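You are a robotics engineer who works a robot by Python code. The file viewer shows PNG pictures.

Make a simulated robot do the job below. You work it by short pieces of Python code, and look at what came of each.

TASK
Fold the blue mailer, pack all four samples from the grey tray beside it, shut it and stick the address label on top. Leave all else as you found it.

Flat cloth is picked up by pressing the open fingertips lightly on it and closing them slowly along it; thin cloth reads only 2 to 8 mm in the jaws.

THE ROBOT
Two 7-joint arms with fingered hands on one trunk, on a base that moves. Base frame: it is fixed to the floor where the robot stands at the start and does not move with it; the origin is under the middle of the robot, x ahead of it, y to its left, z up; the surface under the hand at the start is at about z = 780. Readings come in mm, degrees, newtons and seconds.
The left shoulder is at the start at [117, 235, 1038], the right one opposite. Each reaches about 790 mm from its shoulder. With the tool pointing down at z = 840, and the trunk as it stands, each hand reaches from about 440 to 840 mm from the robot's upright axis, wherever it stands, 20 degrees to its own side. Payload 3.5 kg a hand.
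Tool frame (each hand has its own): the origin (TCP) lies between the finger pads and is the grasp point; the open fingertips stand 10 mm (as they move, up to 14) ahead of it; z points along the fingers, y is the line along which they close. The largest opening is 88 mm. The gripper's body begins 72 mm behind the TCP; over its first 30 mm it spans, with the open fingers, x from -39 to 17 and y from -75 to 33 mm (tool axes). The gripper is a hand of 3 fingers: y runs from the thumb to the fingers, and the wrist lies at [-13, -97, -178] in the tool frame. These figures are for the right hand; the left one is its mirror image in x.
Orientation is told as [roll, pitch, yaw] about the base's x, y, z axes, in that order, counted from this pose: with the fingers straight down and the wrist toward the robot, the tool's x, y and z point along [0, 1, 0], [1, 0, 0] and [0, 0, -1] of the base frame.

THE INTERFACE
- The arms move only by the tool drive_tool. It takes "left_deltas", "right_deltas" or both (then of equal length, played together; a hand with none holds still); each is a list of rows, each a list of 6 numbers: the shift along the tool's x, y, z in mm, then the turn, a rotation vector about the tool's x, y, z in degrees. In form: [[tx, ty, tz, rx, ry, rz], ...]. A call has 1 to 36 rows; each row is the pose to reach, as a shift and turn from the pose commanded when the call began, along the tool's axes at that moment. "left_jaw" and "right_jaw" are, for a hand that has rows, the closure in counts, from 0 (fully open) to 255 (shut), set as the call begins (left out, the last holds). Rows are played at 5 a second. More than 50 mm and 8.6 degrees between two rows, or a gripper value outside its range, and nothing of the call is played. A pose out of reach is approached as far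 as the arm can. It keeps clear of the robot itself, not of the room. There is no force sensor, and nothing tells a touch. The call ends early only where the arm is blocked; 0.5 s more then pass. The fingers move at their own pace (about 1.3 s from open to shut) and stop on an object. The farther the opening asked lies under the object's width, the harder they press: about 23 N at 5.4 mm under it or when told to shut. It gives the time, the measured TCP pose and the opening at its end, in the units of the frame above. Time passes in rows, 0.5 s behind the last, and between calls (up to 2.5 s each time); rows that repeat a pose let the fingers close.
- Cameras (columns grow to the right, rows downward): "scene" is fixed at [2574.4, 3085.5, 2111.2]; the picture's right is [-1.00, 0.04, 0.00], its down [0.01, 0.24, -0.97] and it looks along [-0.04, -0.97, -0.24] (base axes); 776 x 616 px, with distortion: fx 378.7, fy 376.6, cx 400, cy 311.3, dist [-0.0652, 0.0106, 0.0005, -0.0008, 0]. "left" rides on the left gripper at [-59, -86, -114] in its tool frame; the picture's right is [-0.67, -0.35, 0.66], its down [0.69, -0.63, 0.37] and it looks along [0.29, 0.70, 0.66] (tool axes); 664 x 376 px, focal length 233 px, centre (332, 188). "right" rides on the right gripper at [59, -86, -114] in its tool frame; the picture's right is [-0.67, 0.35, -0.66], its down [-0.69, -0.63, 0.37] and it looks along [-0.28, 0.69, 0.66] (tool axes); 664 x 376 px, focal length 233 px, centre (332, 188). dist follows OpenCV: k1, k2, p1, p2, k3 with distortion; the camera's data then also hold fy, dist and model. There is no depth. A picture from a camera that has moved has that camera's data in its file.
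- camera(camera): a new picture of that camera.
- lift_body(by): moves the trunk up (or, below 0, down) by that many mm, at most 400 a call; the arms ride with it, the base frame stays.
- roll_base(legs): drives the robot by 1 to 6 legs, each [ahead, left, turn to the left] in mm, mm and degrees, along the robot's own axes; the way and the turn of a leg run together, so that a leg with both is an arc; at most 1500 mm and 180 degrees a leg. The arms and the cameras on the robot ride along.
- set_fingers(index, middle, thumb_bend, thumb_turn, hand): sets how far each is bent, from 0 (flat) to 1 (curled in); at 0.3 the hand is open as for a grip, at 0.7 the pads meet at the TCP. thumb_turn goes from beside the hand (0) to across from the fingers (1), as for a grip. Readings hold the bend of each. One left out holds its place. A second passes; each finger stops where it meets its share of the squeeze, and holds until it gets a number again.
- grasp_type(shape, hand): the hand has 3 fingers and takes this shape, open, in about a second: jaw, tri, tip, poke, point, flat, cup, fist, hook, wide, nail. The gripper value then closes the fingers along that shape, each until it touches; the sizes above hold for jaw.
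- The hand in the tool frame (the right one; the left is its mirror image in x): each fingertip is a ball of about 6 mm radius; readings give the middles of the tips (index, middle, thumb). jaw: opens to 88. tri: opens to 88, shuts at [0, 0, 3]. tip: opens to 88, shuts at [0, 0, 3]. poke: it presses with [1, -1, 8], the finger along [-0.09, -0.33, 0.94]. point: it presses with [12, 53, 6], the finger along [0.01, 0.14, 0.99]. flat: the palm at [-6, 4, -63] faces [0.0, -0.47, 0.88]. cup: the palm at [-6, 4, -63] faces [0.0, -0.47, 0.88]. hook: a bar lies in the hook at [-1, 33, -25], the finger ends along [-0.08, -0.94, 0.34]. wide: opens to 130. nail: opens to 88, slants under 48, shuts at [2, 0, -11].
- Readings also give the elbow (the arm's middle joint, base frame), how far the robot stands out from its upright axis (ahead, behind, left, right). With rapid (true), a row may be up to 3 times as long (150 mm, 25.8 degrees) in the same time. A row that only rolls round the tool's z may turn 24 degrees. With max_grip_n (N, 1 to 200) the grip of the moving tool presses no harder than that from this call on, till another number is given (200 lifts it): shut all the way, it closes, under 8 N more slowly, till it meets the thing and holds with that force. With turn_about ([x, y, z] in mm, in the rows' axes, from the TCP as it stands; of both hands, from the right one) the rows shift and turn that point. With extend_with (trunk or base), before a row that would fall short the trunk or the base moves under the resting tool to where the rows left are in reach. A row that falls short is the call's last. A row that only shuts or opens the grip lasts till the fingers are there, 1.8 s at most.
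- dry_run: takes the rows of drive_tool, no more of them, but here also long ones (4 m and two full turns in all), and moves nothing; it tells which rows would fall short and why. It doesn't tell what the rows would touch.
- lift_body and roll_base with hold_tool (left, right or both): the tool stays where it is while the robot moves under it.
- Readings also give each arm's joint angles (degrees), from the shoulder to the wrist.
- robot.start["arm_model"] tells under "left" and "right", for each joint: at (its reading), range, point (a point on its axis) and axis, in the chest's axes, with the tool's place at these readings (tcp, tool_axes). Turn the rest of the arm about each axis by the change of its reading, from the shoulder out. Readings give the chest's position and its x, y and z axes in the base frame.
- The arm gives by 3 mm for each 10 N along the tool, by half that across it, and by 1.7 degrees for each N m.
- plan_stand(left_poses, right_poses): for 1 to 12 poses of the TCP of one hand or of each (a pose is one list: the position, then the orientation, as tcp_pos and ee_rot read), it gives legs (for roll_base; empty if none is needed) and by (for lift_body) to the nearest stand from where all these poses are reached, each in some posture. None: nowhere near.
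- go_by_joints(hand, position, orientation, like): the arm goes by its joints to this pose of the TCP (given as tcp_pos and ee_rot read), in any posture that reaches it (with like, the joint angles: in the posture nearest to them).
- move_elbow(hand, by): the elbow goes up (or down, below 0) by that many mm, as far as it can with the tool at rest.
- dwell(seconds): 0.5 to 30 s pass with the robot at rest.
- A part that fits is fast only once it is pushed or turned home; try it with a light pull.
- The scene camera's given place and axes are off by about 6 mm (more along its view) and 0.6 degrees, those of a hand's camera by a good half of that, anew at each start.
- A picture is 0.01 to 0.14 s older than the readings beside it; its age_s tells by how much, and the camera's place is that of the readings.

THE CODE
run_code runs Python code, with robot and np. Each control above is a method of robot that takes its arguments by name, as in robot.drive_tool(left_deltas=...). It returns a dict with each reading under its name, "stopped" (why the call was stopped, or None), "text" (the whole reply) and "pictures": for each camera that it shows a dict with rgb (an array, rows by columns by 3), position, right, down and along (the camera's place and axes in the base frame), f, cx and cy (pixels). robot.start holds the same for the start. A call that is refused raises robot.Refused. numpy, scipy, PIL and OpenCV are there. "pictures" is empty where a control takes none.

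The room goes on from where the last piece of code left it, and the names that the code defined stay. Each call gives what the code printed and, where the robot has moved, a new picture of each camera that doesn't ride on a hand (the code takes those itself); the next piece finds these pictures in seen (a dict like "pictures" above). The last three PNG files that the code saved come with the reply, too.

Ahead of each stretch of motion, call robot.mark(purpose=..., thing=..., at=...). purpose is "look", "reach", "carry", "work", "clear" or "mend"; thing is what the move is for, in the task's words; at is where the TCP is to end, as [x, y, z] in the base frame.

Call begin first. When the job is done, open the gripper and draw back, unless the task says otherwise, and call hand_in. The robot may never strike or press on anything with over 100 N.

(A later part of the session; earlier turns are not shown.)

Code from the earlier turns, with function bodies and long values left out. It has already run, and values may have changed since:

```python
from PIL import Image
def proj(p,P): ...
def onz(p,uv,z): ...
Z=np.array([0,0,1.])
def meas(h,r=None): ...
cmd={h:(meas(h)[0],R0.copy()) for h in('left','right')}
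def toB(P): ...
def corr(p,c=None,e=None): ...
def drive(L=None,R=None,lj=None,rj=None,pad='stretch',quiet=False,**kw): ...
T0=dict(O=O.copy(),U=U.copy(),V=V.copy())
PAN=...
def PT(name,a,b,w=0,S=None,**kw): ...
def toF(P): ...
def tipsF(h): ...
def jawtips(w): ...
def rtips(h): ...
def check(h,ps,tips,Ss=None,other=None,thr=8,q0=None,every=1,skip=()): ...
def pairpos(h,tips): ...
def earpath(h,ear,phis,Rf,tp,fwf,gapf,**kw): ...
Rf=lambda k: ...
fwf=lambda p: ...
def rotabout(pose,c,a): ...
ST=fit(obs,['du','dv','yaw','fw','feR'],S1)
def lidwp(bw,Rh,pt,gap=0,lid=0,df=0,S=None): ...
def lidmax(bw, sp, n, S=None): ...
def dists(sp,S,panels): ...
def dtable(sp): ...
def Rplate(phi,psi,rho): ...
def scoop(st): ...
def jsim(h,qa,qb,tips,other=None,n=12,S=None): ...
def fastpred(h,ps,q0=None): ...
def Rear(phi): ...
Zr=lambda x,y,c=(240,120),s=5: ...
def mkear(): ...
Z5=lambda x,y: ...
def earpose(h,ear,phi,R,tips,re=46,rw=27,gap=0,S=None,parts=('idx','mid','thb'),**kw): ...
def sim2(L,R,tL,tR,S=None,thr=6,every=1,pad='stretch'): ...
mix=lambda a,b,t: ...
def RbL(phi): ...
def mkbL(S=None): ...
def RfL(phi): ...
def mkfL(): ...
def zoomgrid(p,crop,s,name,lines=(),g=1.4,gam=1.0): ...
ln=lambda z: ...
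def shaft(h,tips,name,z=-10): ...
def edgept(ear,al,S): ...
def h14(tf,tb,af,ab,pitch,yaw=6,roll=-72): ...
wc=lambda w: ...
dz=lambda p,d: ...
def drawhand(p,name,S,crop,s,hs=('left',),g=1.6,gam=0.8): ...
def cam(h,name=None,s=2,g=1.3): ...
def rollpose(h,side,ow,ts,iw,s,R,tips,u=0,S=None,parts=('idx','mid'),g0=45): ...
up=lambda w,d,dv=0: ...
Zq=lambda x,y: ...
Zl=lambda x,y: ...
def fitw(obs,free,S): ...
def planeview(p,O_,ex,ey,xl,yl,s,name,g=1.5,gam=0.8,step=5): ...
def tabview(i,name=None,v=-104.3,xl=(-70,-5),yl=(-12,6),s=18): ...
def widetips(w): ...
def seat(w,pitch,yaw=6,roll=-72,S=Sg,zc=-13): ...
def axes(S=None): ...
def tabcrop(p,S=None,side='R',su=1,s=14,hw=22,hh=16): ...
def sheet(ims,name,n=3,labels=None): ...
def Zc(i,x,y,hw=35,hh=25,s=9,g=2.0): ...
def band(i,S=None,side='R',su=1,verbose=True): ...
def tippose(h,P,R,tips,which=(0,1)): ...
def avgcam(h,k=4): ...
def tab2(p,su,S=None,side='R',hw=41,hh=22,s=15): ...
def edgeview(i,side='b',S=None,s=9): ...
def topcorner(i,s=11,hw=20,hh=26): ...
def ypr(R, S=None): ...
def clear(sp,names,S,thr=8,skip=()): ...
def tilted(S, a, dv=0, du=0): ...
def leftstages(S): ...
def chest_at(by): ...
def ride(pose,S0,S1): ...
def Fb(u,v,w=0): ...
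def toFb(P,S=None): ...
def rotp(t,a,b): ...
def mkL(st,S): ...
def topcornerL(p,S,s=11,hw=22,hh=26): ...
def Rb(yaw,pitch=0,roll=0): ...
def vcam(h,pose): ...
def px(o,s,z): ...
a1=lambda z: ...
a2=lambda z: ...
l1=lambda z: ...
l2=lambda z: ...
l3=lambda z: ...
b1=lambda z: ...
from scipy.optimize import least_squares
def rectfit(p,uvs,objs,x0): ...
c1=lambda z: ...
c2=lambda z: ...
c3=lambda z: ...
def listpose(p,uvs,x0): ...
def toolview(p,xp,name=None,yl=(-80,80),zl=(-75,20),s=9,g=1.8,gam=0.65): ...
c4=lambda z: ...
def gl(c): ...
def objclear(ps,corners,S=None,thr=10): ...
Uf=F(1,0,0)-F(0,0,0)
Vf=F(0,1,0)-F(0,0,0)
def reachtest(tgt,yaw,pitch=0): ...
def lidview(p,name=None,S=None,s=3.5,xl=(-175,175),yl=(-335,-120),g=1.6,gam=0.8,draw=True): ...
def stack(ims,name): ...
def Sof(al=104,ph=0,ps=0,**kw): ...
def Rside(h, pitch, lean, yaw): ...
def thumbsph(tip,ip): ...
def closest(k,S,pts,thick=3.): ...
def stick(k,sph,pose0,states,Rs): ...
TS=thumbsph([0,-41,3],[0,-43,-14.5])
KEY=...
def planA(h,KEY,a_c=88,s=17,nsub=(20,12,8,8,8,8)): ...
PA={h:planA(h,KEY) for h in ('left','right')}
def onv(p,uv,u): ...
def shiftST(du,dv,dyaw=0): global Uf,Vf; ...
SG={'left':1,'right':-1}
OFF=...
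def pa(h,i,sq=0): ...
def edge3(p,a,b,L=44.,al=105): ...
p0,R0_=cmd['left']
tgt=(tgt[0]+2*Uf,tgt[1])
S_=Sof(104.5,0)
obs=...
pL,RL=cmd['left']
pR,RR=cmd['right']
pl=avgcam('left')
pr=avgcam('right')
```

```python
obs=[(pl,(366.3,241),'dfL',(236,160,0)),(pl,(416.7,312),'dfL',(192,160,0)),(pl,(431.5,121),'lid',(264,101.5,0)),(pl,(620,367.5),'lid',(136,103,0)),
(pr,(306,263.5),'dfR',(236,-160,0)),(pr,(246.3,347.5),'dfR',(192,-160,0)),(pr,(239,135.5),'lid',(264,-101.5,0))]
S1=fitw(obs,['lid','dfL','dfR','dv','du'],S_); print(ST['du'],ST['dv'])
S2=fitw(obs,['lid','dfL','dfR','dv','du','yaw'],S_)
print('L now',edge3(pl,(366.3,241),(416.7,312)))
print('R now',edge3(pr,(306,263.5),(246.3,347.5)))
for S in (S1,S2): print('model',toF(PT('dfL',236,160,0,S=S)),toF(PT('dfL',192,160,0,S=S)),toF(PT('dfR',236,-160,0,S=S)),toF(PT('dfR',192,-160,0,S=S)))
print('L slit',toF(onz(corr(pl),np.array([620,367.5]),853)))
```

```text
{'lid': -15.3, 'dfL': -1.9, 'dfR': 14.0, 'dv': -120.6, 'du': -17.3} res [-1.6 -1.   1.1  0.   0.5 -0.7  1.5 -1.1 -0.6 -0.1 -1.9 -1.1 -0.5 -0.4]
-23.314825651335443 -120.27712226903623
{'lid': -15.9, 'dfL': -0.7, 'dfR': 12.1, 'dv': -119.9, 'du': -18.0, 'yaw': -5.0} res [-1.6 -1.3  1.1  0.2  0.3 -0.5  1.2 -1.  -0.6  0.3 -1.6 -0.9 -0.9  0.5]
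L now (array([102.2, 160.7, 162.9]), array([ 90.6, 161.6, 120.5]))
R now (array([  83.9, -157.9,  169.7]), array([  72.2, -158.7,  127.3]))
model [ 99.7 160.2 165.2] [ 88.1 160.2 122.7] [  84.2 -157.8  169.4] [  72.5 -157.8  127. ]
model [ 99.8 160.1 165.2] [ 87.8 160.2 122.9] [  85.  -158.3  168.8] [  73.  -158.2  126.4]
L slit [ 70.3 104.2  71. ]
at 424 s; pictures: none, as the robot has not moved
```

```python
ST.update(du=-17.6,dv=-120.3,yaw=-4.75); shiftST(0,0)
AL0=105.6
def ori(ph): return [np.interp(ph,[0,50,80,100],x) for x in ((34,34,33,30),(8,12,18,28),(0,-4,-8,-8))]
def planF(h,ph0,s=18,a_c=88,al=AL0):
    k='dfL' if h=='left' else 'dfR'; sg=SG[h]
    phs=np.r_[ph0,np.arange(np.ceil((ph0+.5)/2.5)*2.5,100.1,2.5)]
    par=[(al,p_) for p_ in phs]; o=[ori(p_) for p_ in phs]
    KB=[(al,(30,28,-8)),(80,(22,36,0)),(60,(14,36,12)),(42,(10,34,25))]
    for a_ in np.r_[np.arange(104,41.9,-2.)]:
        par.append((a_,100)); o.append([np.interp(-a_,[-x[0] for x in KB],[x[1][j] for x in KB]) for j in range(3)])
    sts=[Sof(*x) for x in par]; Rs=[Rside(h,*x) for x in o]
    E=PT(k,135+a_c,sg*160,-1.0,S=sts[0]); p_=E+sg*9*Vf-Rs[0]@TS[s,:3]
    ps,info=stick(k,TS,(p_,Rs[0]),sts,Rs); return ps,sts,par,info
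PA={'left':planF('left',-1),'right':planF('right',13)}
def pf(h,ph=None,al=None,sq=0):
    par=np.array(PA[h][2]); i=int(np.argmin(abs(par[:,1]-ph)+abs(par[:,0]-AL0))) if al is None else int(np.argmin(abs(par[:,0]-al)+abs(par[:,1]-100)))
    return pa(h,i,sq)
for h in SG:
    for i in range(0,len(PA[h][0]),6): p_,R_=PA[h][0][i]; print(h,np.round(PA[h][2][i]),toF(p_),'thumb',toF(p_+R_@np.array([0,-41,3.])),PA[h][3][i][:2])
    print(h,'now',toF(meas(h)[0]),tipsF(h)[2])
tp=jawtips(70) if True else None
for h in SG: check(h,PA[h][0],rtips(h),Ss=PA[h][1],thr=4,every=8)
```

```text
left [106.  -1.] [134.3 169.6 164.4] thumb [102.  166.  139.3] (15, array([221.4, 160. ,  -2.5]))
left [106.  12.] [120.9 169.5 167.9] thumb [ 88.7 165.  142.8] (15, array([221.2, 160. ,  -2.5]))
left [106.  28.] [106.7 165.9 171.6] thumb [ 74.6 160.1 146.6] (15, array([221. , 160. ,  -2.5]))
left [106.  42.] [ 94.2 158.6 174.8] thumb [ 62.2 151.7 149.9] (15, array([220.8, 160. ,  -2.5]))
left [106.  58.] [ 84.1 148.8 177. ] thumb [ 52.3 140.1 152.4] (15, array([220.5, 160. ,  -2.5]))
left [106.  72.] [ 77.  137.2 177.9] thumb [ 45.5 126.2 153.9] (14, array([219.5, 160. ,  -2.5]))
left [106.  88.] [ 74.3 125.5 176.5] thumb [ 42.6 112.  154.1] (0, array([211.6, 147.6,  -2.5]))
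left [104. 100.] [ 73.2 117.5 172.5] thumb [ 40.7 102.2 152.5] (0, array([210.9, 145.7,  -2.5]))
left [ 92. 100.] [ 59.3 115.6 162.6] thumb [ 24.4 102.3 145.3] (0, array([210.8, 144.9,  -2.5]))
left [ 80. 100.] [ 46.9 113.1 149.5] thumb [ 10.  102.4 134.9] (0, array([210.6, 144.2,  -2.5]))
left [ 68. 100.] [ 37.5 106.6 134.3] thumb [ -1.6 102.7 122.2] (0, array([210.6, 143.1,  -2.5]))
left [ 56. 100.] [ 29.4  99.6 117.4] thumb [-10.4 102.9 107.5] (0, array([210.4, 141.9,  -2.5]))
left [ 44. 100.] [22.9 92.5 99.8] thumb [-15.9 103.   91.3] (0, array([210.1, 140.8,  -2.5]))
left now [125.9 178.1 166.1] [91.9, 173.7, 141.8]
right [106.  13.] [ 120.6 -169.5  168.2] thumb [  88.4 -164.9  143.1] (15, array([ 221.4, -160. ,   -2.5]))
right [106.  28.] [ 106.9 -165.8  171.8] thumb [  74.8 -160.1  146.7] (15, array([ 221.2, -160. ,   -2.5]))
right [106.  42.] [  94.4 -158.6  175. ] thumb [  62.4 -151.6  150.1] (15, array([ 221. , -160. ,   -2.5]))
right [106.  58.] [  84.3 -148.8  177.1] thumb [  52.5 -140.1  152.5] (15, array([ 220.7, -160. ,   -2.5]))
right [106.  72.] [  77.3 -137.2  178. ] thumb [  45.7 -126.1  154. ] (14, array([ 219.7, -160. ,   -2.5]))
right [106.  88.] [  74.5 -125.5  176.7] thumb [  42.8 -112.   154.2] (0, array([ 211.8, -147.4,   -2.5]))
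right [104. 100.] [  73.4 -117.5  172.7] thumb [  40.9 -102.2  152.6] (0, array([ 211.1, -145.5,   -2.5]))
right [ 92. 100.] [  59.5 -115.6  162.8] thumb [  24.6 -102.4  145.5] (0, array([ 211. , -144.7,   -2.5]))
right [ 80. 100.] [  47.  -113.1  149.8] thumb [  10.1 -102.5  135.1] (0, array([ 210.8, -144.1,   -2.5]))
right [ 68. 100.] [  37.5 -106.6  134.6] thumb [  -1.5 -102.7  122.4] (0, array([ 210.8, -142.9,   -2.5]))
right [ 56. 100.] [ 29.4 -99.7 117.6] thumb [ -10.3 -102.9  107.7] (0, array([ 210.6, -141.7,   -2.5]))
right [ 44. 100.] [ 22.9 -92.5 100.1] thumb [ -15.9 -103.1   91.5] (0, array([ 210.3, -140.6,   -2.5]))
right now [ 124.  -176.4  167.8] [89.9, -173.1, 142.6]
0 [92, 39, -45, 67, 48, -51, 59]  ez 963 {'thb-dfL': -1.9} 
8 [90, 41, -43, 74, 46, -56, 66]  ez 957 {'thb-dfL': -1.5} 
16 [88, 42, -42, 81, 45, -62, 72]  ez 951 {'thb-dfL': -1.0} 
24 [87, 42, -40, 86, 44, -68, 79]  ez 945 {'thb-dfL': -0.5} 
32 [86, 40, -39, 88, 43, -74, 87]  ez 937 {'thb-dfL': -0.1} 
40 [84, 38, -37, 88, 45, -71, 91]  ez 927 {'thb-dfL': 0.7} 
48 [82, 41, -35, 89, 55, -66, 85]  ez 922 {'thb-dfL': 1.0} 
56 [80, 44, -35, 87, 70, -60, 72]  ez 920 {'thb-dfL': 1.2} 
64 [81, 43, -35, 79, 92, -62, 50]  ez 924 {'thb-dfL': 1.4} 
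72 [83, 39, -34, 69, 107, -70, 31]  ez 922 {'thb-dfL': 1.5} 
73 [83, 38, -34, 67, 109, -72, 29]  ez 923 {'thb-dfL': 1.5} 
0 [69, 43, -17, 100, 37, -93, 81]  ez 877 {'thb-dfR': -1.3} 
8 [68, 42, -16, 104, 37, -99, 85]  ez 869 {'thb-dfR': -0.8} 
16 [68, 39, -15, 107, 37, -105, 89]  ez 862 {'thb-dfR': -0.3} 
24 [68, 34, -15, 108, 35, -110, 95]  ez 854 {'thb-dfR': 0.2} 
32 [68, 31, -13, 108, 34, -109, 99]  ez 845 {'thb-dfR': 1.0} 
40 [64, 31, -10, 111, 40, -105, 99]  ez 832 {'thb-dfR': 1.4} 
48 [60, 32, -6, 113, 49, -100, 96]  ez 819 {'thb-dfR': 1.6} 
56 [59, 35, -4, 109, 64, -94, 84]  ez 821 {'thb-dfR': 1.9} 
64 [59, 36, -4, 103, 77, -91, 69]  ez 825 {'thb-dfR': 2.1} 
67 [59, 36, -4, 100, 82, -91, 63]  ez 827 {'thb-dfR': 2.2}
at 424 s; pictures: none, as the robot has not moved
```

```python
OFF['left']=np.array([0.3,1.0,2.2])@np.stack([T0['U'],T0['V'],Z]); OFF['right']=np.array([1.0,-0.2,-0.5])@np.stack([T0['U'],T0['V'],Z])
robot.mark(purpose='work',thing='dust flaps of the blue mailer',at=[float(x) for x in pf('right',50,sq=4)[0]])
Ls=[pf('left',-1,sq=s_) for s_ in (-7,-2.5,1.5,4,4.5,4.5,4.5,4,4,4,4)]
Rs_=[pf('right',a_,sq=s_) for a_,s_ in ((13,-6),(13,-2.5),(13,1.5),(13,4),(17.5,5),(22.5,5),(27.5,5),(32.5,4.5),(37.5,4),(45,4),(50,4))]
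drive(L=Ls,R=Rs_)
def look2(S,s=2):
    global pl,pr
    print(rtips('left')[2].round(1),rtips('right')[2].round(1)); print(tipsF('left')[2],tipsF('right')[2])
    pl=avgcam('left');pr=avgcam('right')
    drawhand(pl,'l.png',S,(0,0,664,376),s,hs=('left',));drawhand(pr,'r.png',S,(0,0,664,376),s,hs=('right',))
S_=dict(Sof(AL0,0),dfL=-1,dfR=50); look2(S_)
```

```text
{"left joints allow a turn about the tool's z of": [20.0, -80.0], "right joints allow a turn about the tool's z of": [110.0, -300.0]}
t 427.2
left B [131.1  36.  165.7] err(B) [ 0.8  1.4 -0.9] aerr [ 0.1  0.1 -0.2] w 70.4 tips [[167.4, 30.4, 184.4], [167.4, 44.8, 185.4], [97.7, 33.8, 141.2]] q [92.0, 39.0, -44.0, 68.0, 48.0, -52.0, 60.0] elb [422.0, 312.0, 966.0]
right B [  58.7 -276.4  177.2] err(B) [-1.   0.7  1.4] aerr [-0.1  0.2  0.3] w 69.6 tips [[94.3, -279.9, 198.8], [90.5, -293.8, 193.6], [27.9, -261.9, 152.9]] q [68.0, 39.0, -16.0, 108.0, 38.0, -106.0, 89.0] elb [373.0, -358.0, 866.0]
[  1.7 -41.3   2.3] [  4.6 -41.5   3.3]
[102.2, 163.1, 141.2] [57.1, -137.4, 152.9]
at 427 s; pictures: scene, l.png, r.png
```

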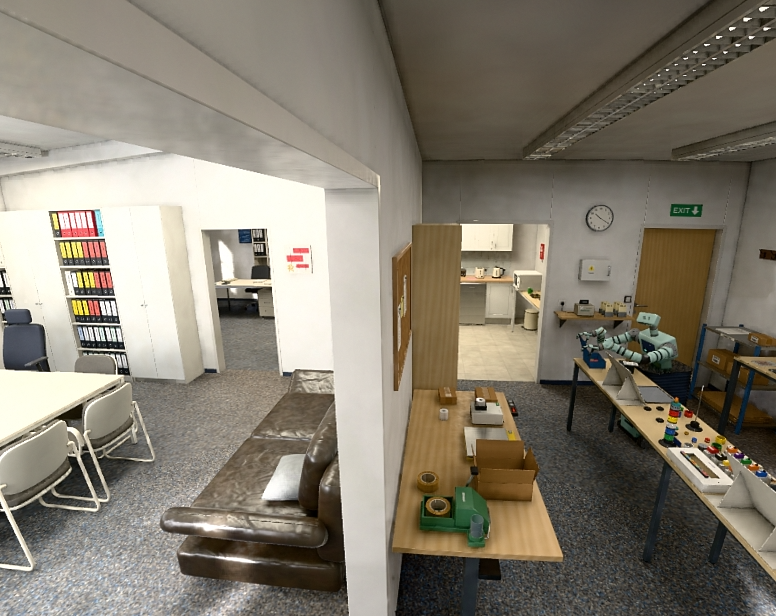

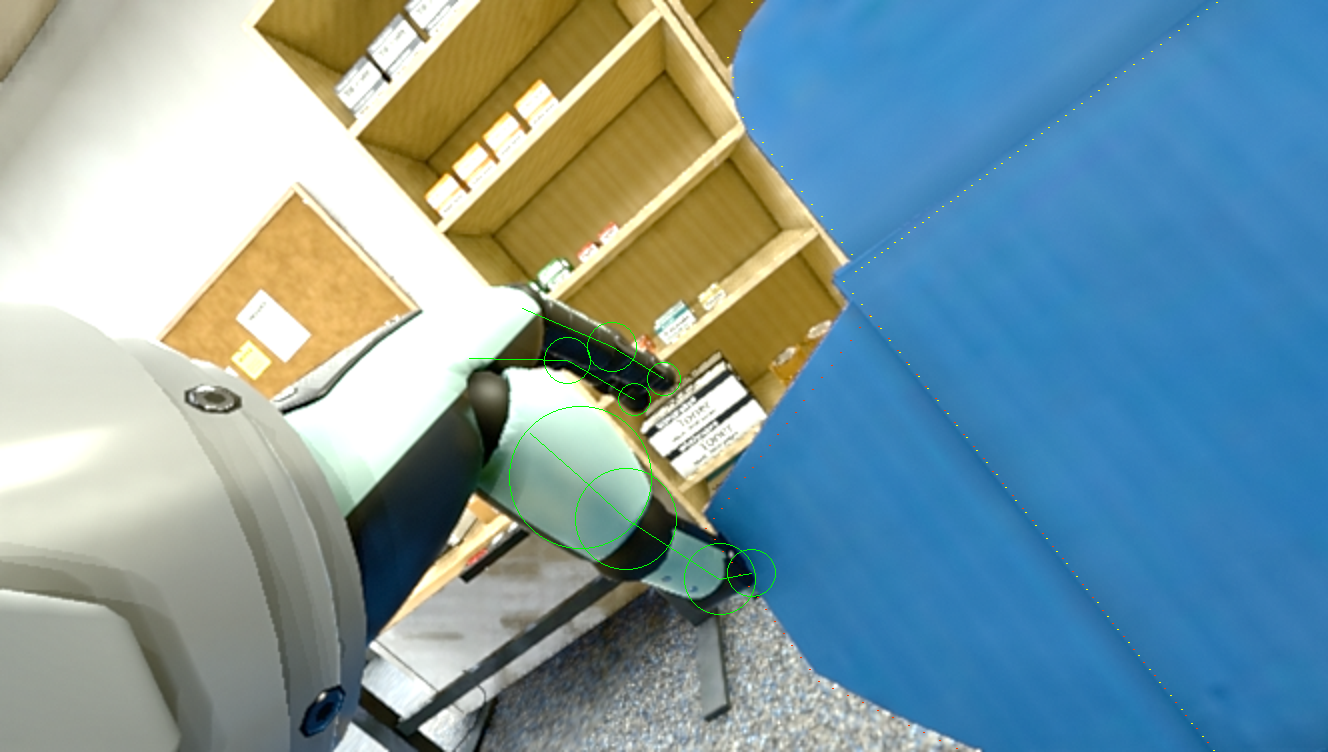

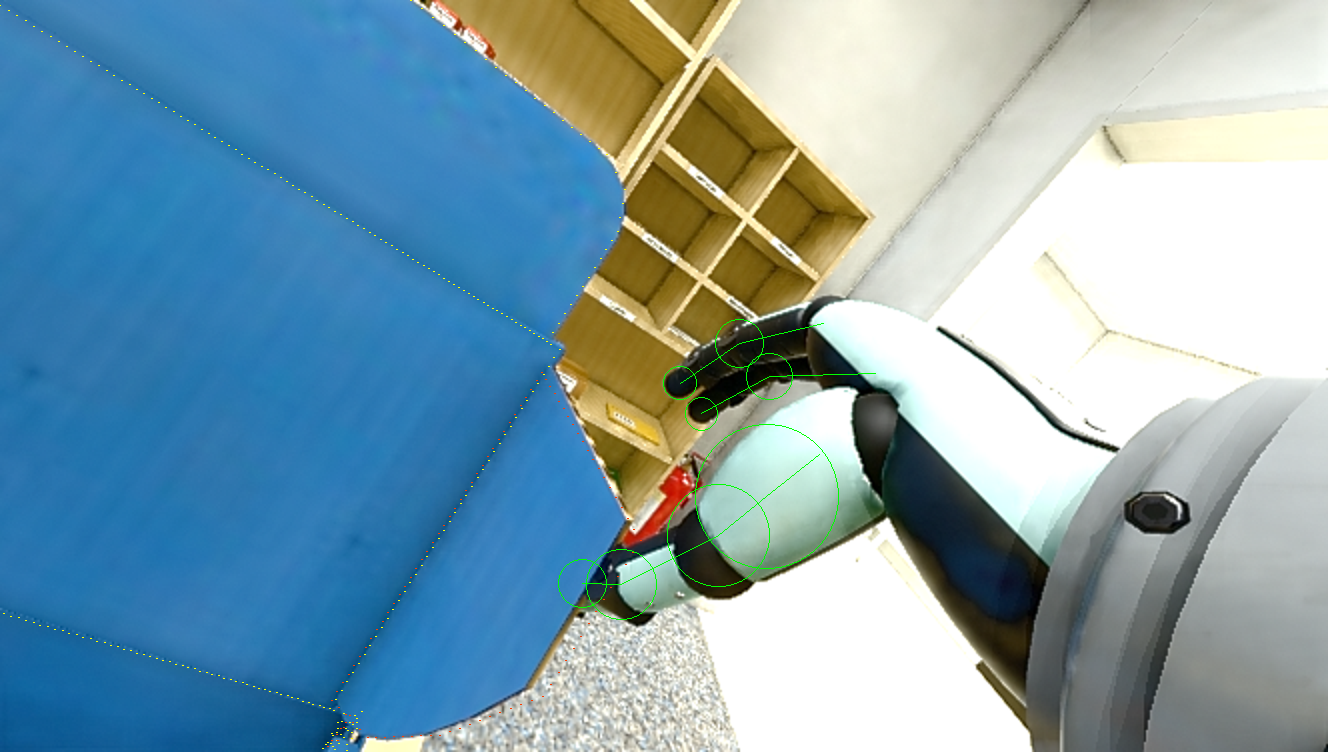

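```python
obs=[(pl,(352.5,256),'dfL',(236,160,0)),(pl,(407,337),'dfL',(192,160,0)),(pl,(416,137),'lid',(264,101.5,0)),
(pr,(312,259.5),'dfR',(236,-160,0)),(pr,(262.5,344),'dfR',(192,-160,0)),(pr,(282.5,174),'lid',(264,-101.5,0)),(pr,(173,359),'lid',(136,-103,0))]
S1=fitw(obs,['lid','dfL','dfR','dv','du','yaw'],S_); print(ST['du'],ST['dv'],ST['yaw'])
print('L now',edge3(pl,(352.5,256),(407,337)))
print('R now',edge3(pr,(312,259.5),(262.5,344)))
drawhand(pr,'r.png',S1,(230,235,350,355),8,hs=('right',),g=1.8,gam=0.7)
for i in range(4):
    r=robot.camera(camera='right'); print(np.round(r['right_fingertips'][2],1),np.round(r['left_fingertips'][2],1))
```

```text
{'lid': -19.0, 'dfL': 11.7, 'dfR': 57.0, 'dv': -118.9, 'du': -15.0, 'yaw': -6.6} res [ 1.3 -0.2  2.4 -0.7  3.4  0.9  0.2  1.  -0.5 -0.6 -1.9  1.4 -5.2 -4.5]
-17.6 -120.3 -4.75
L now (array([ 91.1, 156.5, 169.8]), array([ 79. , 158.3, 127.5]))
R now (array([  45.5, -129.9,  183. ]), array([  33.6, -131.2,  140.7]))
Traceback (most recent call last):
  File "code298", line 8, in <module>
    r=robot.camera(camera='right'); print(np.round(r['right_fingertips'][2],1),np.round(r['left_fingertips'][2],1))
                                                   ~^^^^^^^^^^^^^^^^^^^^
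KeyError: 'right_fingertips'
at 427 s; pictures: r.png
```

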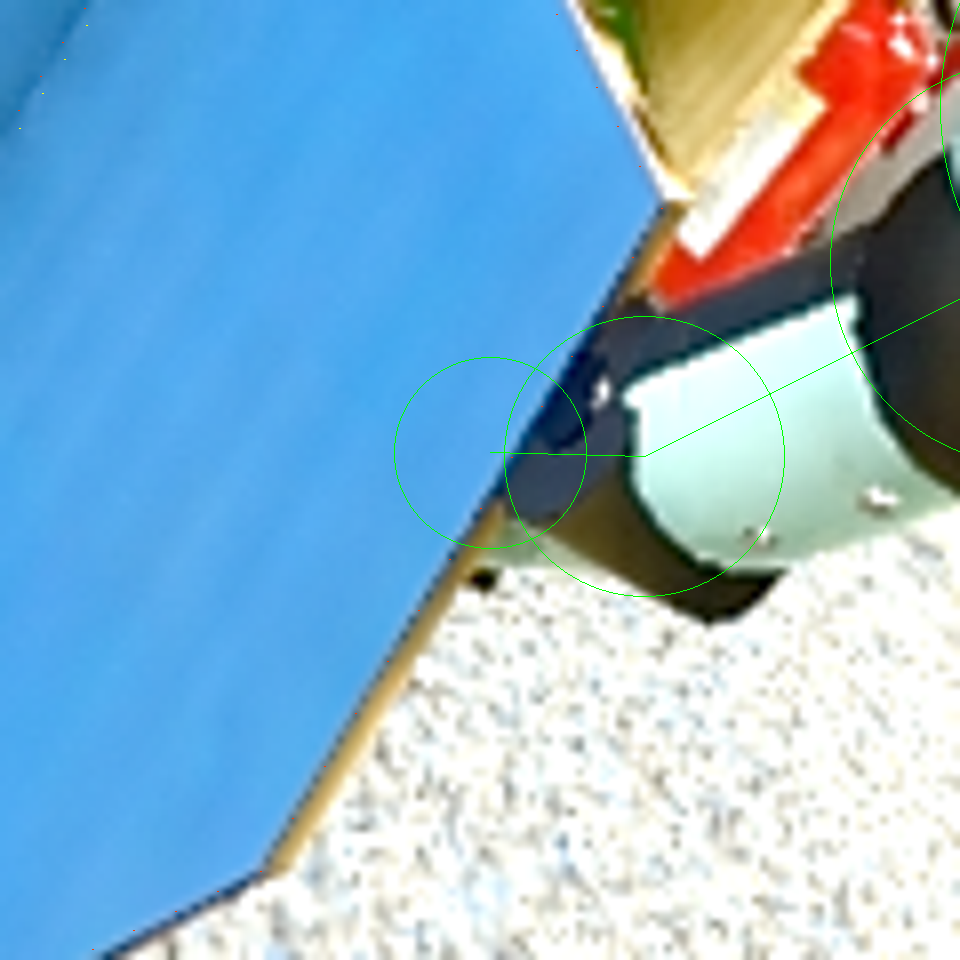

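```python
robot.mark(purpose='work',thing='dust flaps of the blue mailer',at=[float(x) for x in pf('right',75,sq=2.5)[0]])
Ls=[pf('left',a_,sq=s_) for a_,s_ in ((5,4),(12.5,4),(20,4),(27.5,3.5),(35,3.5),(42.5,3),(50,3),(57.5,3),(65,2.5),(72.5,2.5))]
Rs_=[pf('right',a_,sq=s_) for a_,s_ in ((52.5,4),(55,4),(57.5,3.5),(60,3.5),(62.5,3),(65,3),(67.5,2.5),(70,2.5),(72.5,2),(75,2))]
drive(L=Ls,R=Rs_)
S_=dict(Sof(AL0,0),dfL=73,dfR=75); look2(S_)
```

```text
{"left joints allow a turn about the tool's z of": [40.0, -100.0], "right joints allow a turn about the tool's z of": [100.0, -310.0]}
t 429.8
left B [ 69.6   8.8 177.2] err(B) [-1.1  0.2 -2.9] aerr [0.3 0.1 0. ] w 73.2 tips [[106.4, 10.4, 195.6], [104.7, 24.7, 194.5], [37.6, 0.5, 153.4]] q [86.0, 40.0, -40.0, 89.0, 43.0, -73.0, 86.0] elb [412.0, 334.0, 941.0]
right B [  48.  -260.2  178.9] err(B) [-0.6 -0.7  1.4] aerr [ 0.1 -0.2  0.4] w 66.5 tips [[83.1, -267.5, 200.3], [78.6, -280.6, 193.8], [16.3, -245.6, 155.3]] q [68.0, 34.0, -15.0, 109.0, 35.0, -111.0, 96.0] elb [377.0, -337.0, 856.0]
[  0.1 -40.6   3.2] [  0.6 -42.1   2.1]
[45.0, 124.9, 153.4] [44.1, -122.0, 155.3]
at 430 s; pictures: scene, l.png, r.png
```

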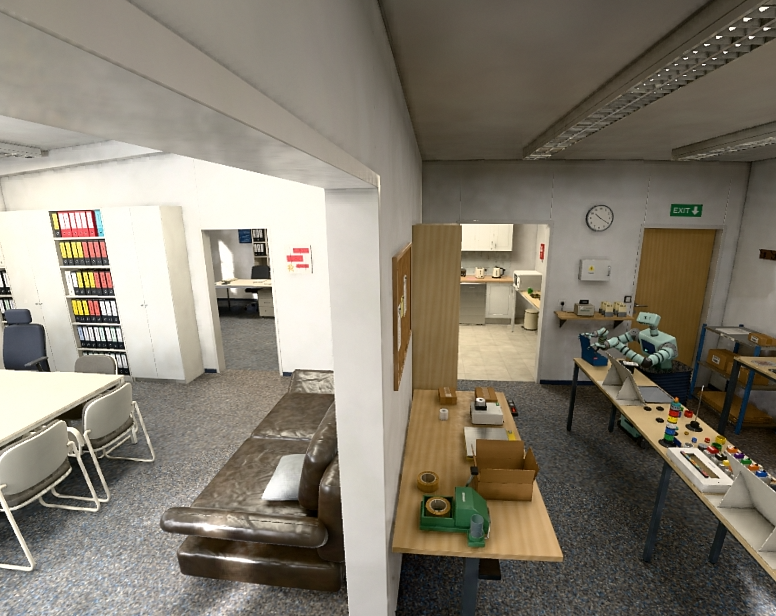

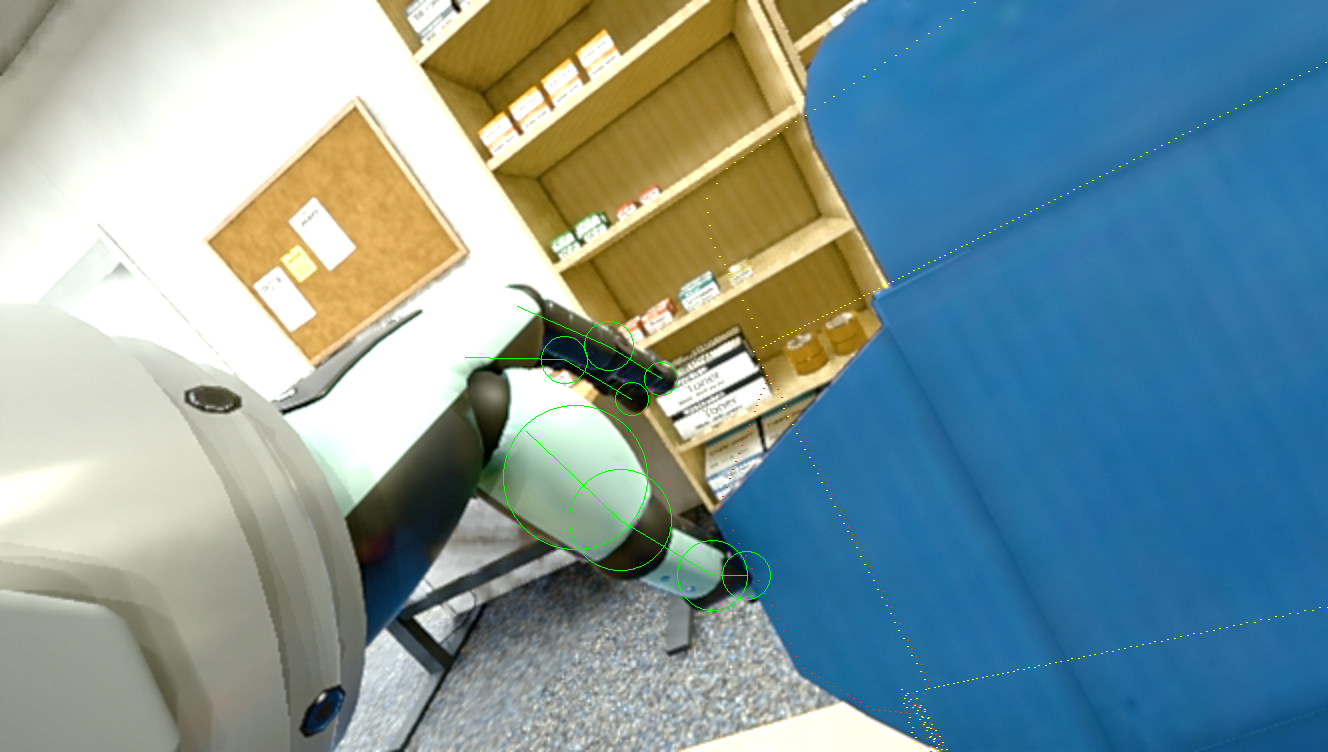

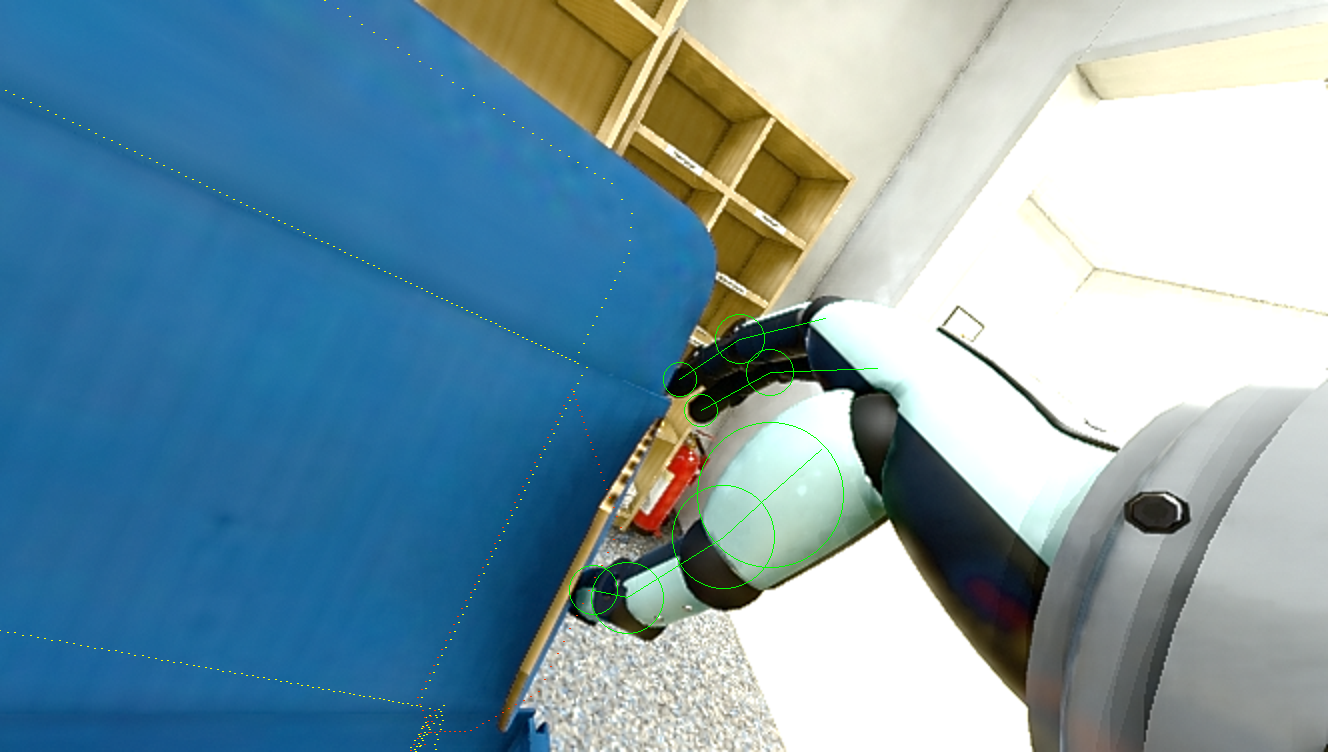

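```python
obs=[(pl,(358,257),'dfL',(236,160,0)),(pl,(399,335),'dfL',(192,160,0)),(pl,(435.5,149),'lid',(264,101.5,0)),
(pr,(299,253),'dfR',(236,-160,0)),(pr,(335,201),'lid',(264,-101.5,0)),(pr,(268,355.5),'bw',(135,-110,-3))]
S1=fitw(obs,['lid','dfL','dfR','dv','du','yaw'],S_); print(ST['du'],ST['dv'],ST['yaw'])
print(PAN['bw'])
drawhand(pl,'l.png',S1,(0,0,664,376),2,hs=('left',));drawhand(pr,'r.png',S1,(0,0,664,376),2,hs=('right',))
print('L now',edge3(pl,(358,257),(399,335)))
```

```text
{'lid': -15.0, 'dfL': 14.1, 'dfR': 120.0, 'dv': -164.0, 'du': -30.4, 'yaw': 2.1} res [ 6.1  1.3  5.1 -5.2 -3.7 11.7 -1.8  3.6 -2.9  0.1  0.9 -1. ]
-17.6 -120.3 -4.75
('floor', (66, 0), (0, -1), [(66, 109), (135, 109), (135, -109), (66, -109)])
L now (array([ 41. , 120.4, 177. ]), array([ 29.6, 120.3, 134.5]))
at 430 s; pictures: l.png, r.png
```

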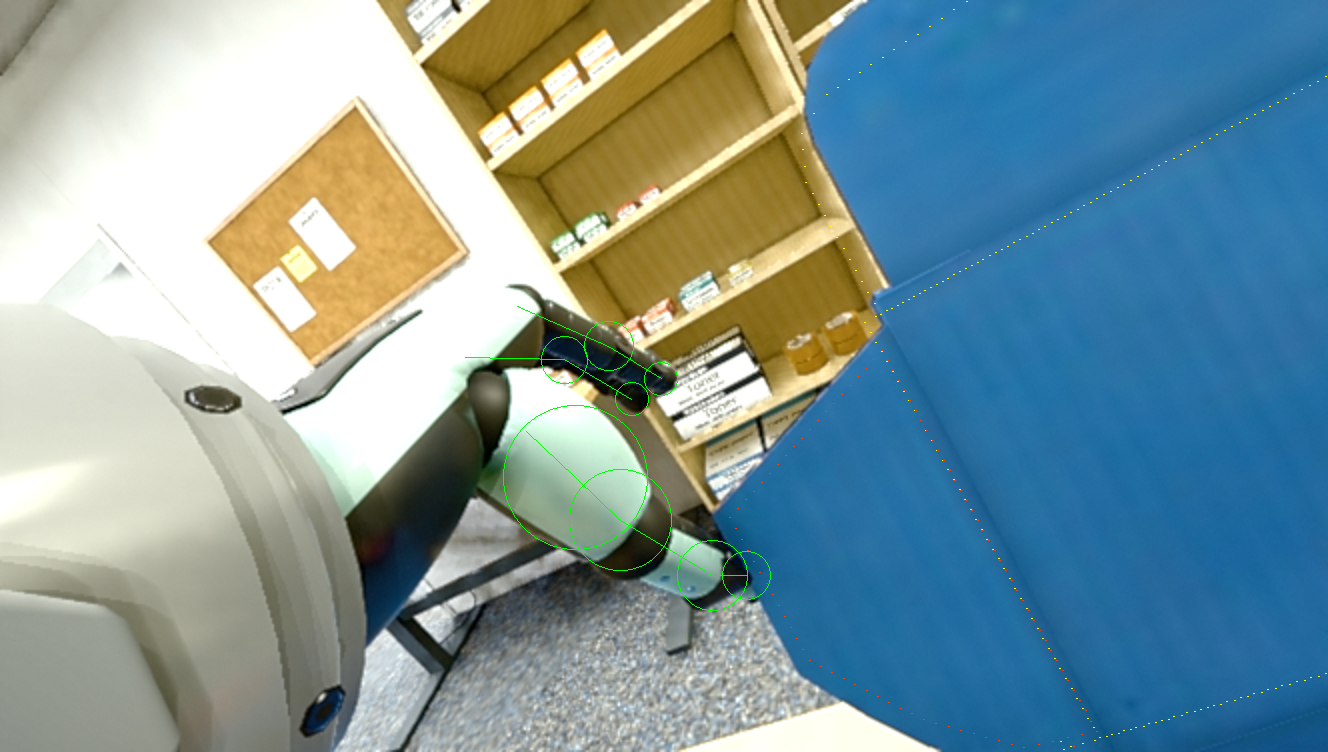

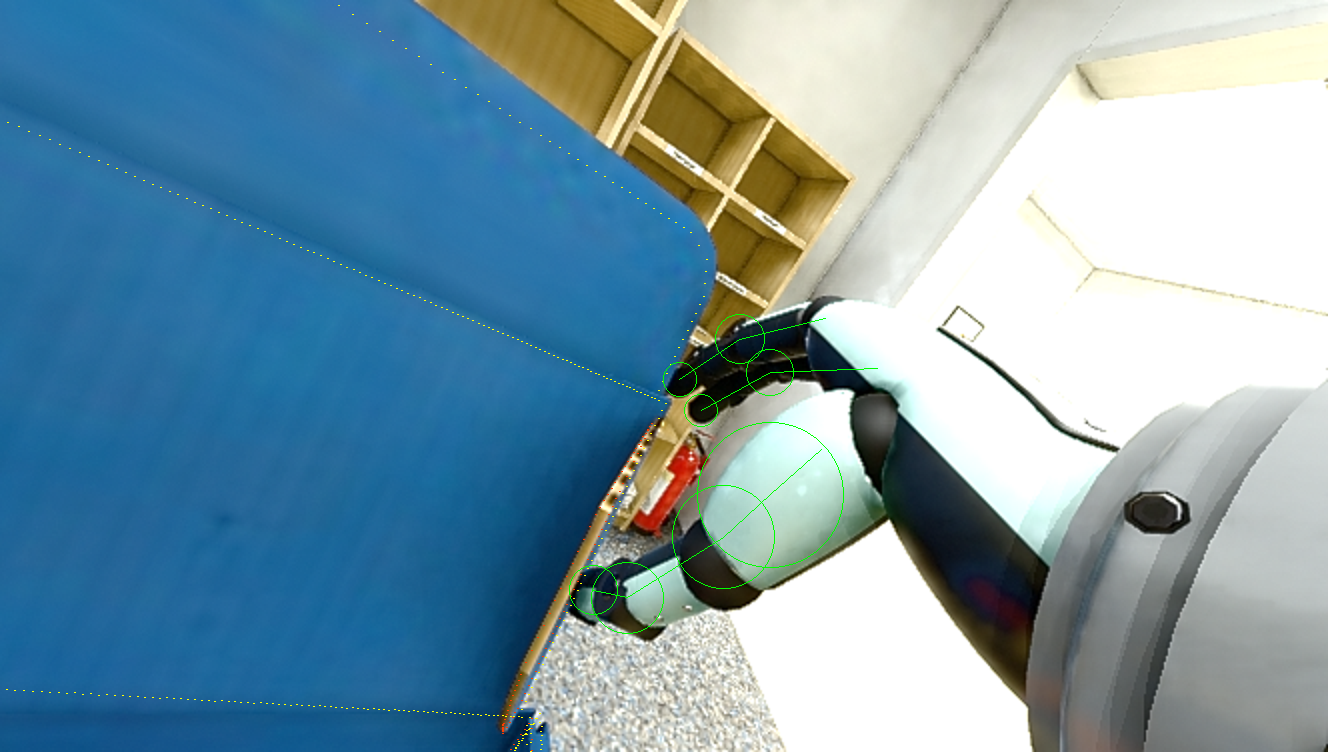

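```python
def enh2(p,name,crop,s,lo=0.3,hi=99.7):
    x0,y0,x1,y1=crop; a=p['rgb'][y0:y1,x0:x1].astype(float); g=a[...,2]+a[...,1]
    m=(a[...,2]>a[...,0]*1.6); l,h_=np.percentile(g[m],[lo,hi]); g=np.clip((g-l)/(h_-l),0,1)
    Image.fromarray((g*255).astype('u1')).resize((int((x1-x0)*s),int((y1-y0)*s)),Image.BICUBIC).save(name)
enh2(pl,'l.png',(330,0,664,376),3); enh2(pr,'r.png',(0,0,380,376),3)
ps_=robot.camera(camera='scene')['pictures']['scene']; Image.fromarray(ps_['rgb'][310:400,560:680]).resize((1200,900),Image.BICUBIC).save('s.png')
```

```text
at 430 s; pictures: l.png, r.png, s.png
```

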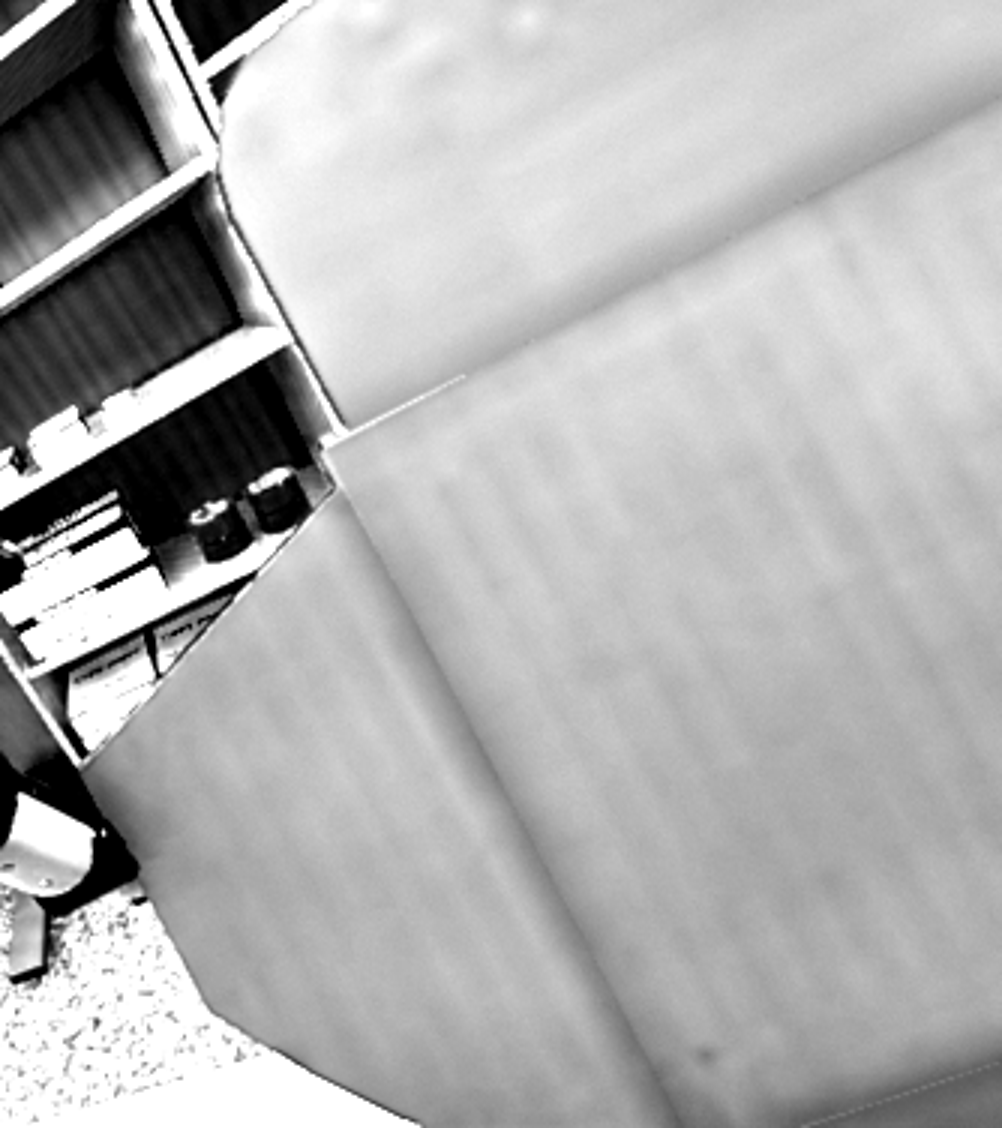

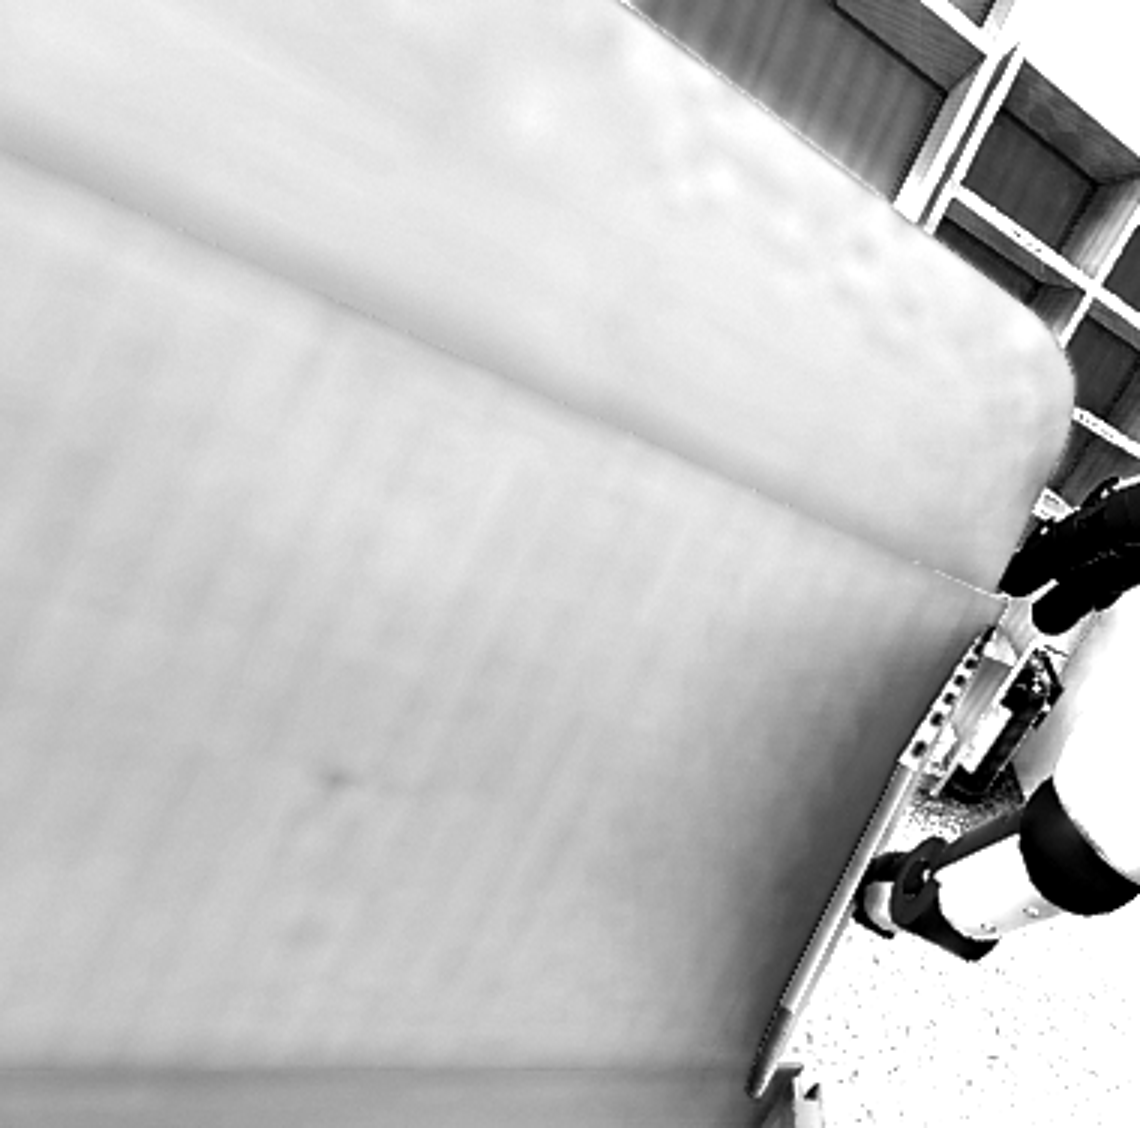

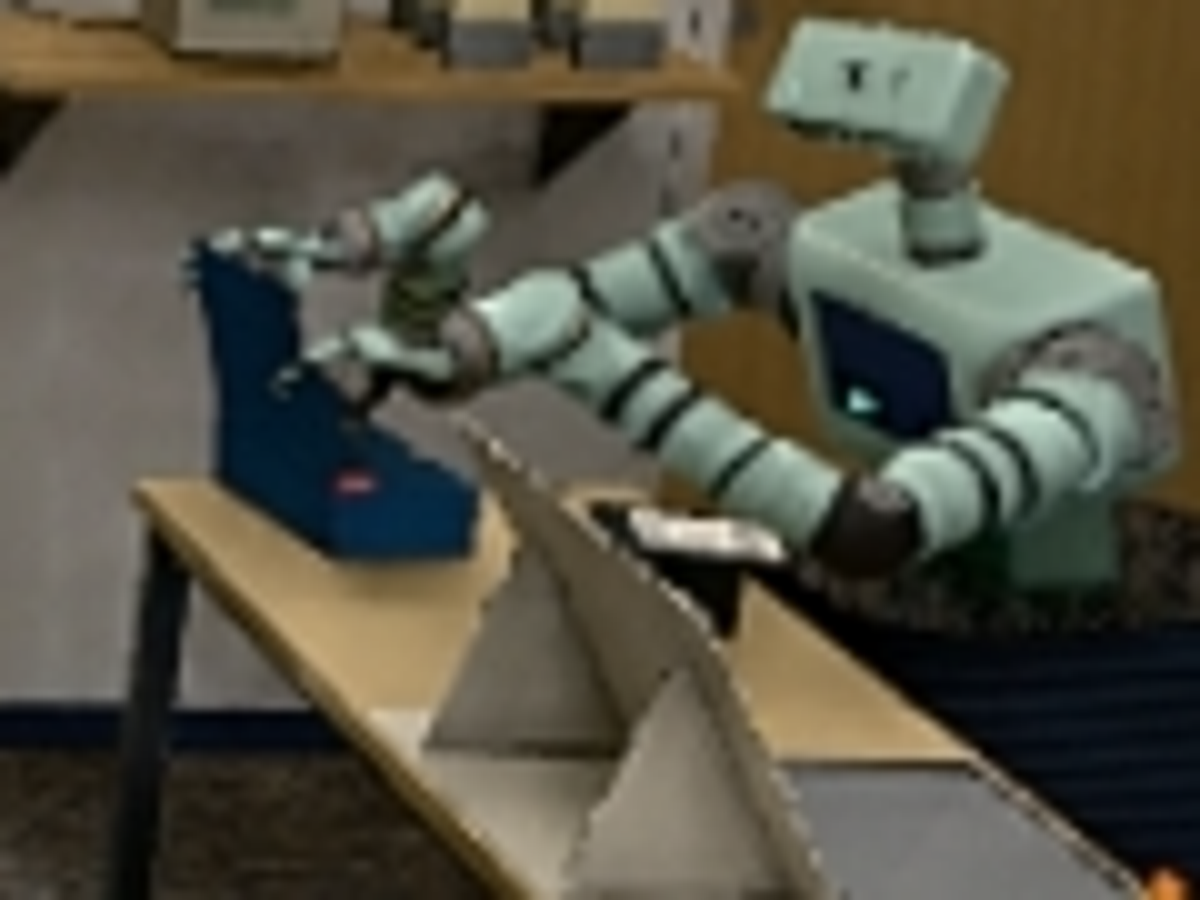

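```python
def fitl(obs,free,S,prior=50):
    S=dict(S)
    def res(x):
        T=dict(S); T.update(zip(free,x)); r=[]
        for o in obs:
            q=corr(o[0]); uv=np.array(o[1],float)
            if len(o)==4: r+=list(proj(q,PT(o[2],*o[3],S=T))[0]-uv)
            else:
                a=proj(q,PT(o[2],*o[3],S=T))[0]; b=proj(q,PT(o[2],*o[4],S=T))[0]; d=(b-a)/np.linalg.norm(b-a); r.append(d[0]*(uv-a)[1]-d[1]*(uv-a)[0])
        return np.r_[r,(x-np.array([S[k] for k in free]))/prior]
    s=least_squares(res,[S[k] for k in free]); S.update(zip(free,[float(v) for v in s.x]))
    print({k:round(S[k],1) for k in free},'res',s.fun[:-len(free)].round(1)); return S
l3=lambda x,y:(330+x/3-.5,y/3-.5); r3=lambda x,y:(x/3-.5,y/3-.5)
obs=[(pl,l3(85,770),'dfL',(236,160,0)),(pl,l3(208,1008),'dfL',(192,160,0)),(pl,l3(322,448),'lid',(264,101.5,0)),
(pl,l3(678,1120),'lid',(140,101.5,0),(250,101.5,0)),(pl,l3(465,377),'lid',(264,100,0),(264,50,0)),(pl,l3(995,100),'lid',(264,100,0),(264,20,0)),(pl,l3(810,1125),'lid',(135,100,0),(135,50,0)),(pl,l3(995,1067),'lid',(135,100,0),(135,50,0)),
(pr,r3(902,760),'dfR',(236,-160,0)),(pr,r3(778,1005),'dfR',(192,-160,0)),(pr,r3(1008,600),'lid',(264,-101.5,0)),(pr,r3(180,230),'lid',(264,-100,0),(264,-20,0)),(pr,r3(5,1069),'lid',(135,-100,0),(135,-20,0)),(pr,r3(700,1067),'lid',(135,-100,0),(135,-20,0)),(pr,r3(802,1066),'bw',(135,-109,-3)),
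(pr,r3(625,2),'tuck',(322,-80,0),(322,-40,0)),(pr,r3(1000,285),'tuck',(322,-80,0),(322,-40,0)),(pl,l3(305,2),'tuck',(322,80,0),(322,40,0))]
S1=fitl(obs,['lid','dfL','dfR','tuck','dv','du','yaw'],S1)
S2=fitl(obs,['lid','dfL','dfR','tuck','dv','du','yaw','dw','rx'],S1)
S3=fitl(obs,['lid','dfL','dfR','tuck','dv','du','yaw','dw','rx','ry'],S1)
for S in (S1,S2,S3): print([toB(PT('floor',a,b,-2,S=S)).round().tolist() for a,b in ((70,113),(-70,113),(-70,-113),(70,-113))])
```

```text
{'lid': -13.0, 'dfL': -0.8, 'dfR': 123.1, 'tuck': 16.6, 'dv': -168.4, 'du': -32.1, 'yaw': 4.9} res [  5.9   6.5   4.8  -4.9   1.6  15.2  -1.8 -11.9  -7.9   4.2   5.5  -4.7
   6.7  -0.5   3.2  -2.6   1.1  12.3  -4.1  -1.8   1.8  -5.   14.1   5.
 -17.1]
{'lid': -14.7, 'dfL': 6.2, 'dfR': 124.9, 'tuck': 14.3, 'dv': -165.0, 'du': -37.5, 'yaw': 5.4, 'dw': 5.6, 'rx': 1.8} res [-1.2  0.6  0.3 -0.3 -0.5  0.9 -1.5  0.8  1.6 -0.4  0.1 -1.2  0.8  0.6
  0.2  0.   0.4 -0.2 -1.1  2.   0.6 -1.2  2.3  0.3  1.1]
{'lid': 3.8, 'dfL': 6.0, 'dfR': 124.9, 'tuck': 13.9, 'dv': -167.6, 'du': -55.5, 'yaw': 6.0, 'dw': 30.0, 'rx': 1.9, 'ry': 18.5} res [-1.2  0.7  0.3 -0.3 -0.4  0.9 -1.6  0.7  1.6 -0.4  0.2 -1.2  0.8  0.7
  0.1  0.   0.3 -0.2 -1.2  1.8  0.3 -0.8  2.3  0.2  1.1]
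[[28.0, -50.0, -2.0], [-112.0, -62.0, -2.0], [-92.0, -287.0, -2.0], [47.0, -275.0, -2.0]]
[[22.0, -46.0, 7.0], [-118.0, -59.0, 7.0], [-97.0, -284.0, 0.0], [43.0, -271.0, 0.0]]
[[-1.0, -48.0, 9.0], [-133.0, -62.0, 54.0], [-111.0, -287.0, 47.0], [21.0, -273.0, 2.0]]
at 430 s; pictures: none, as the robot has not moved
```

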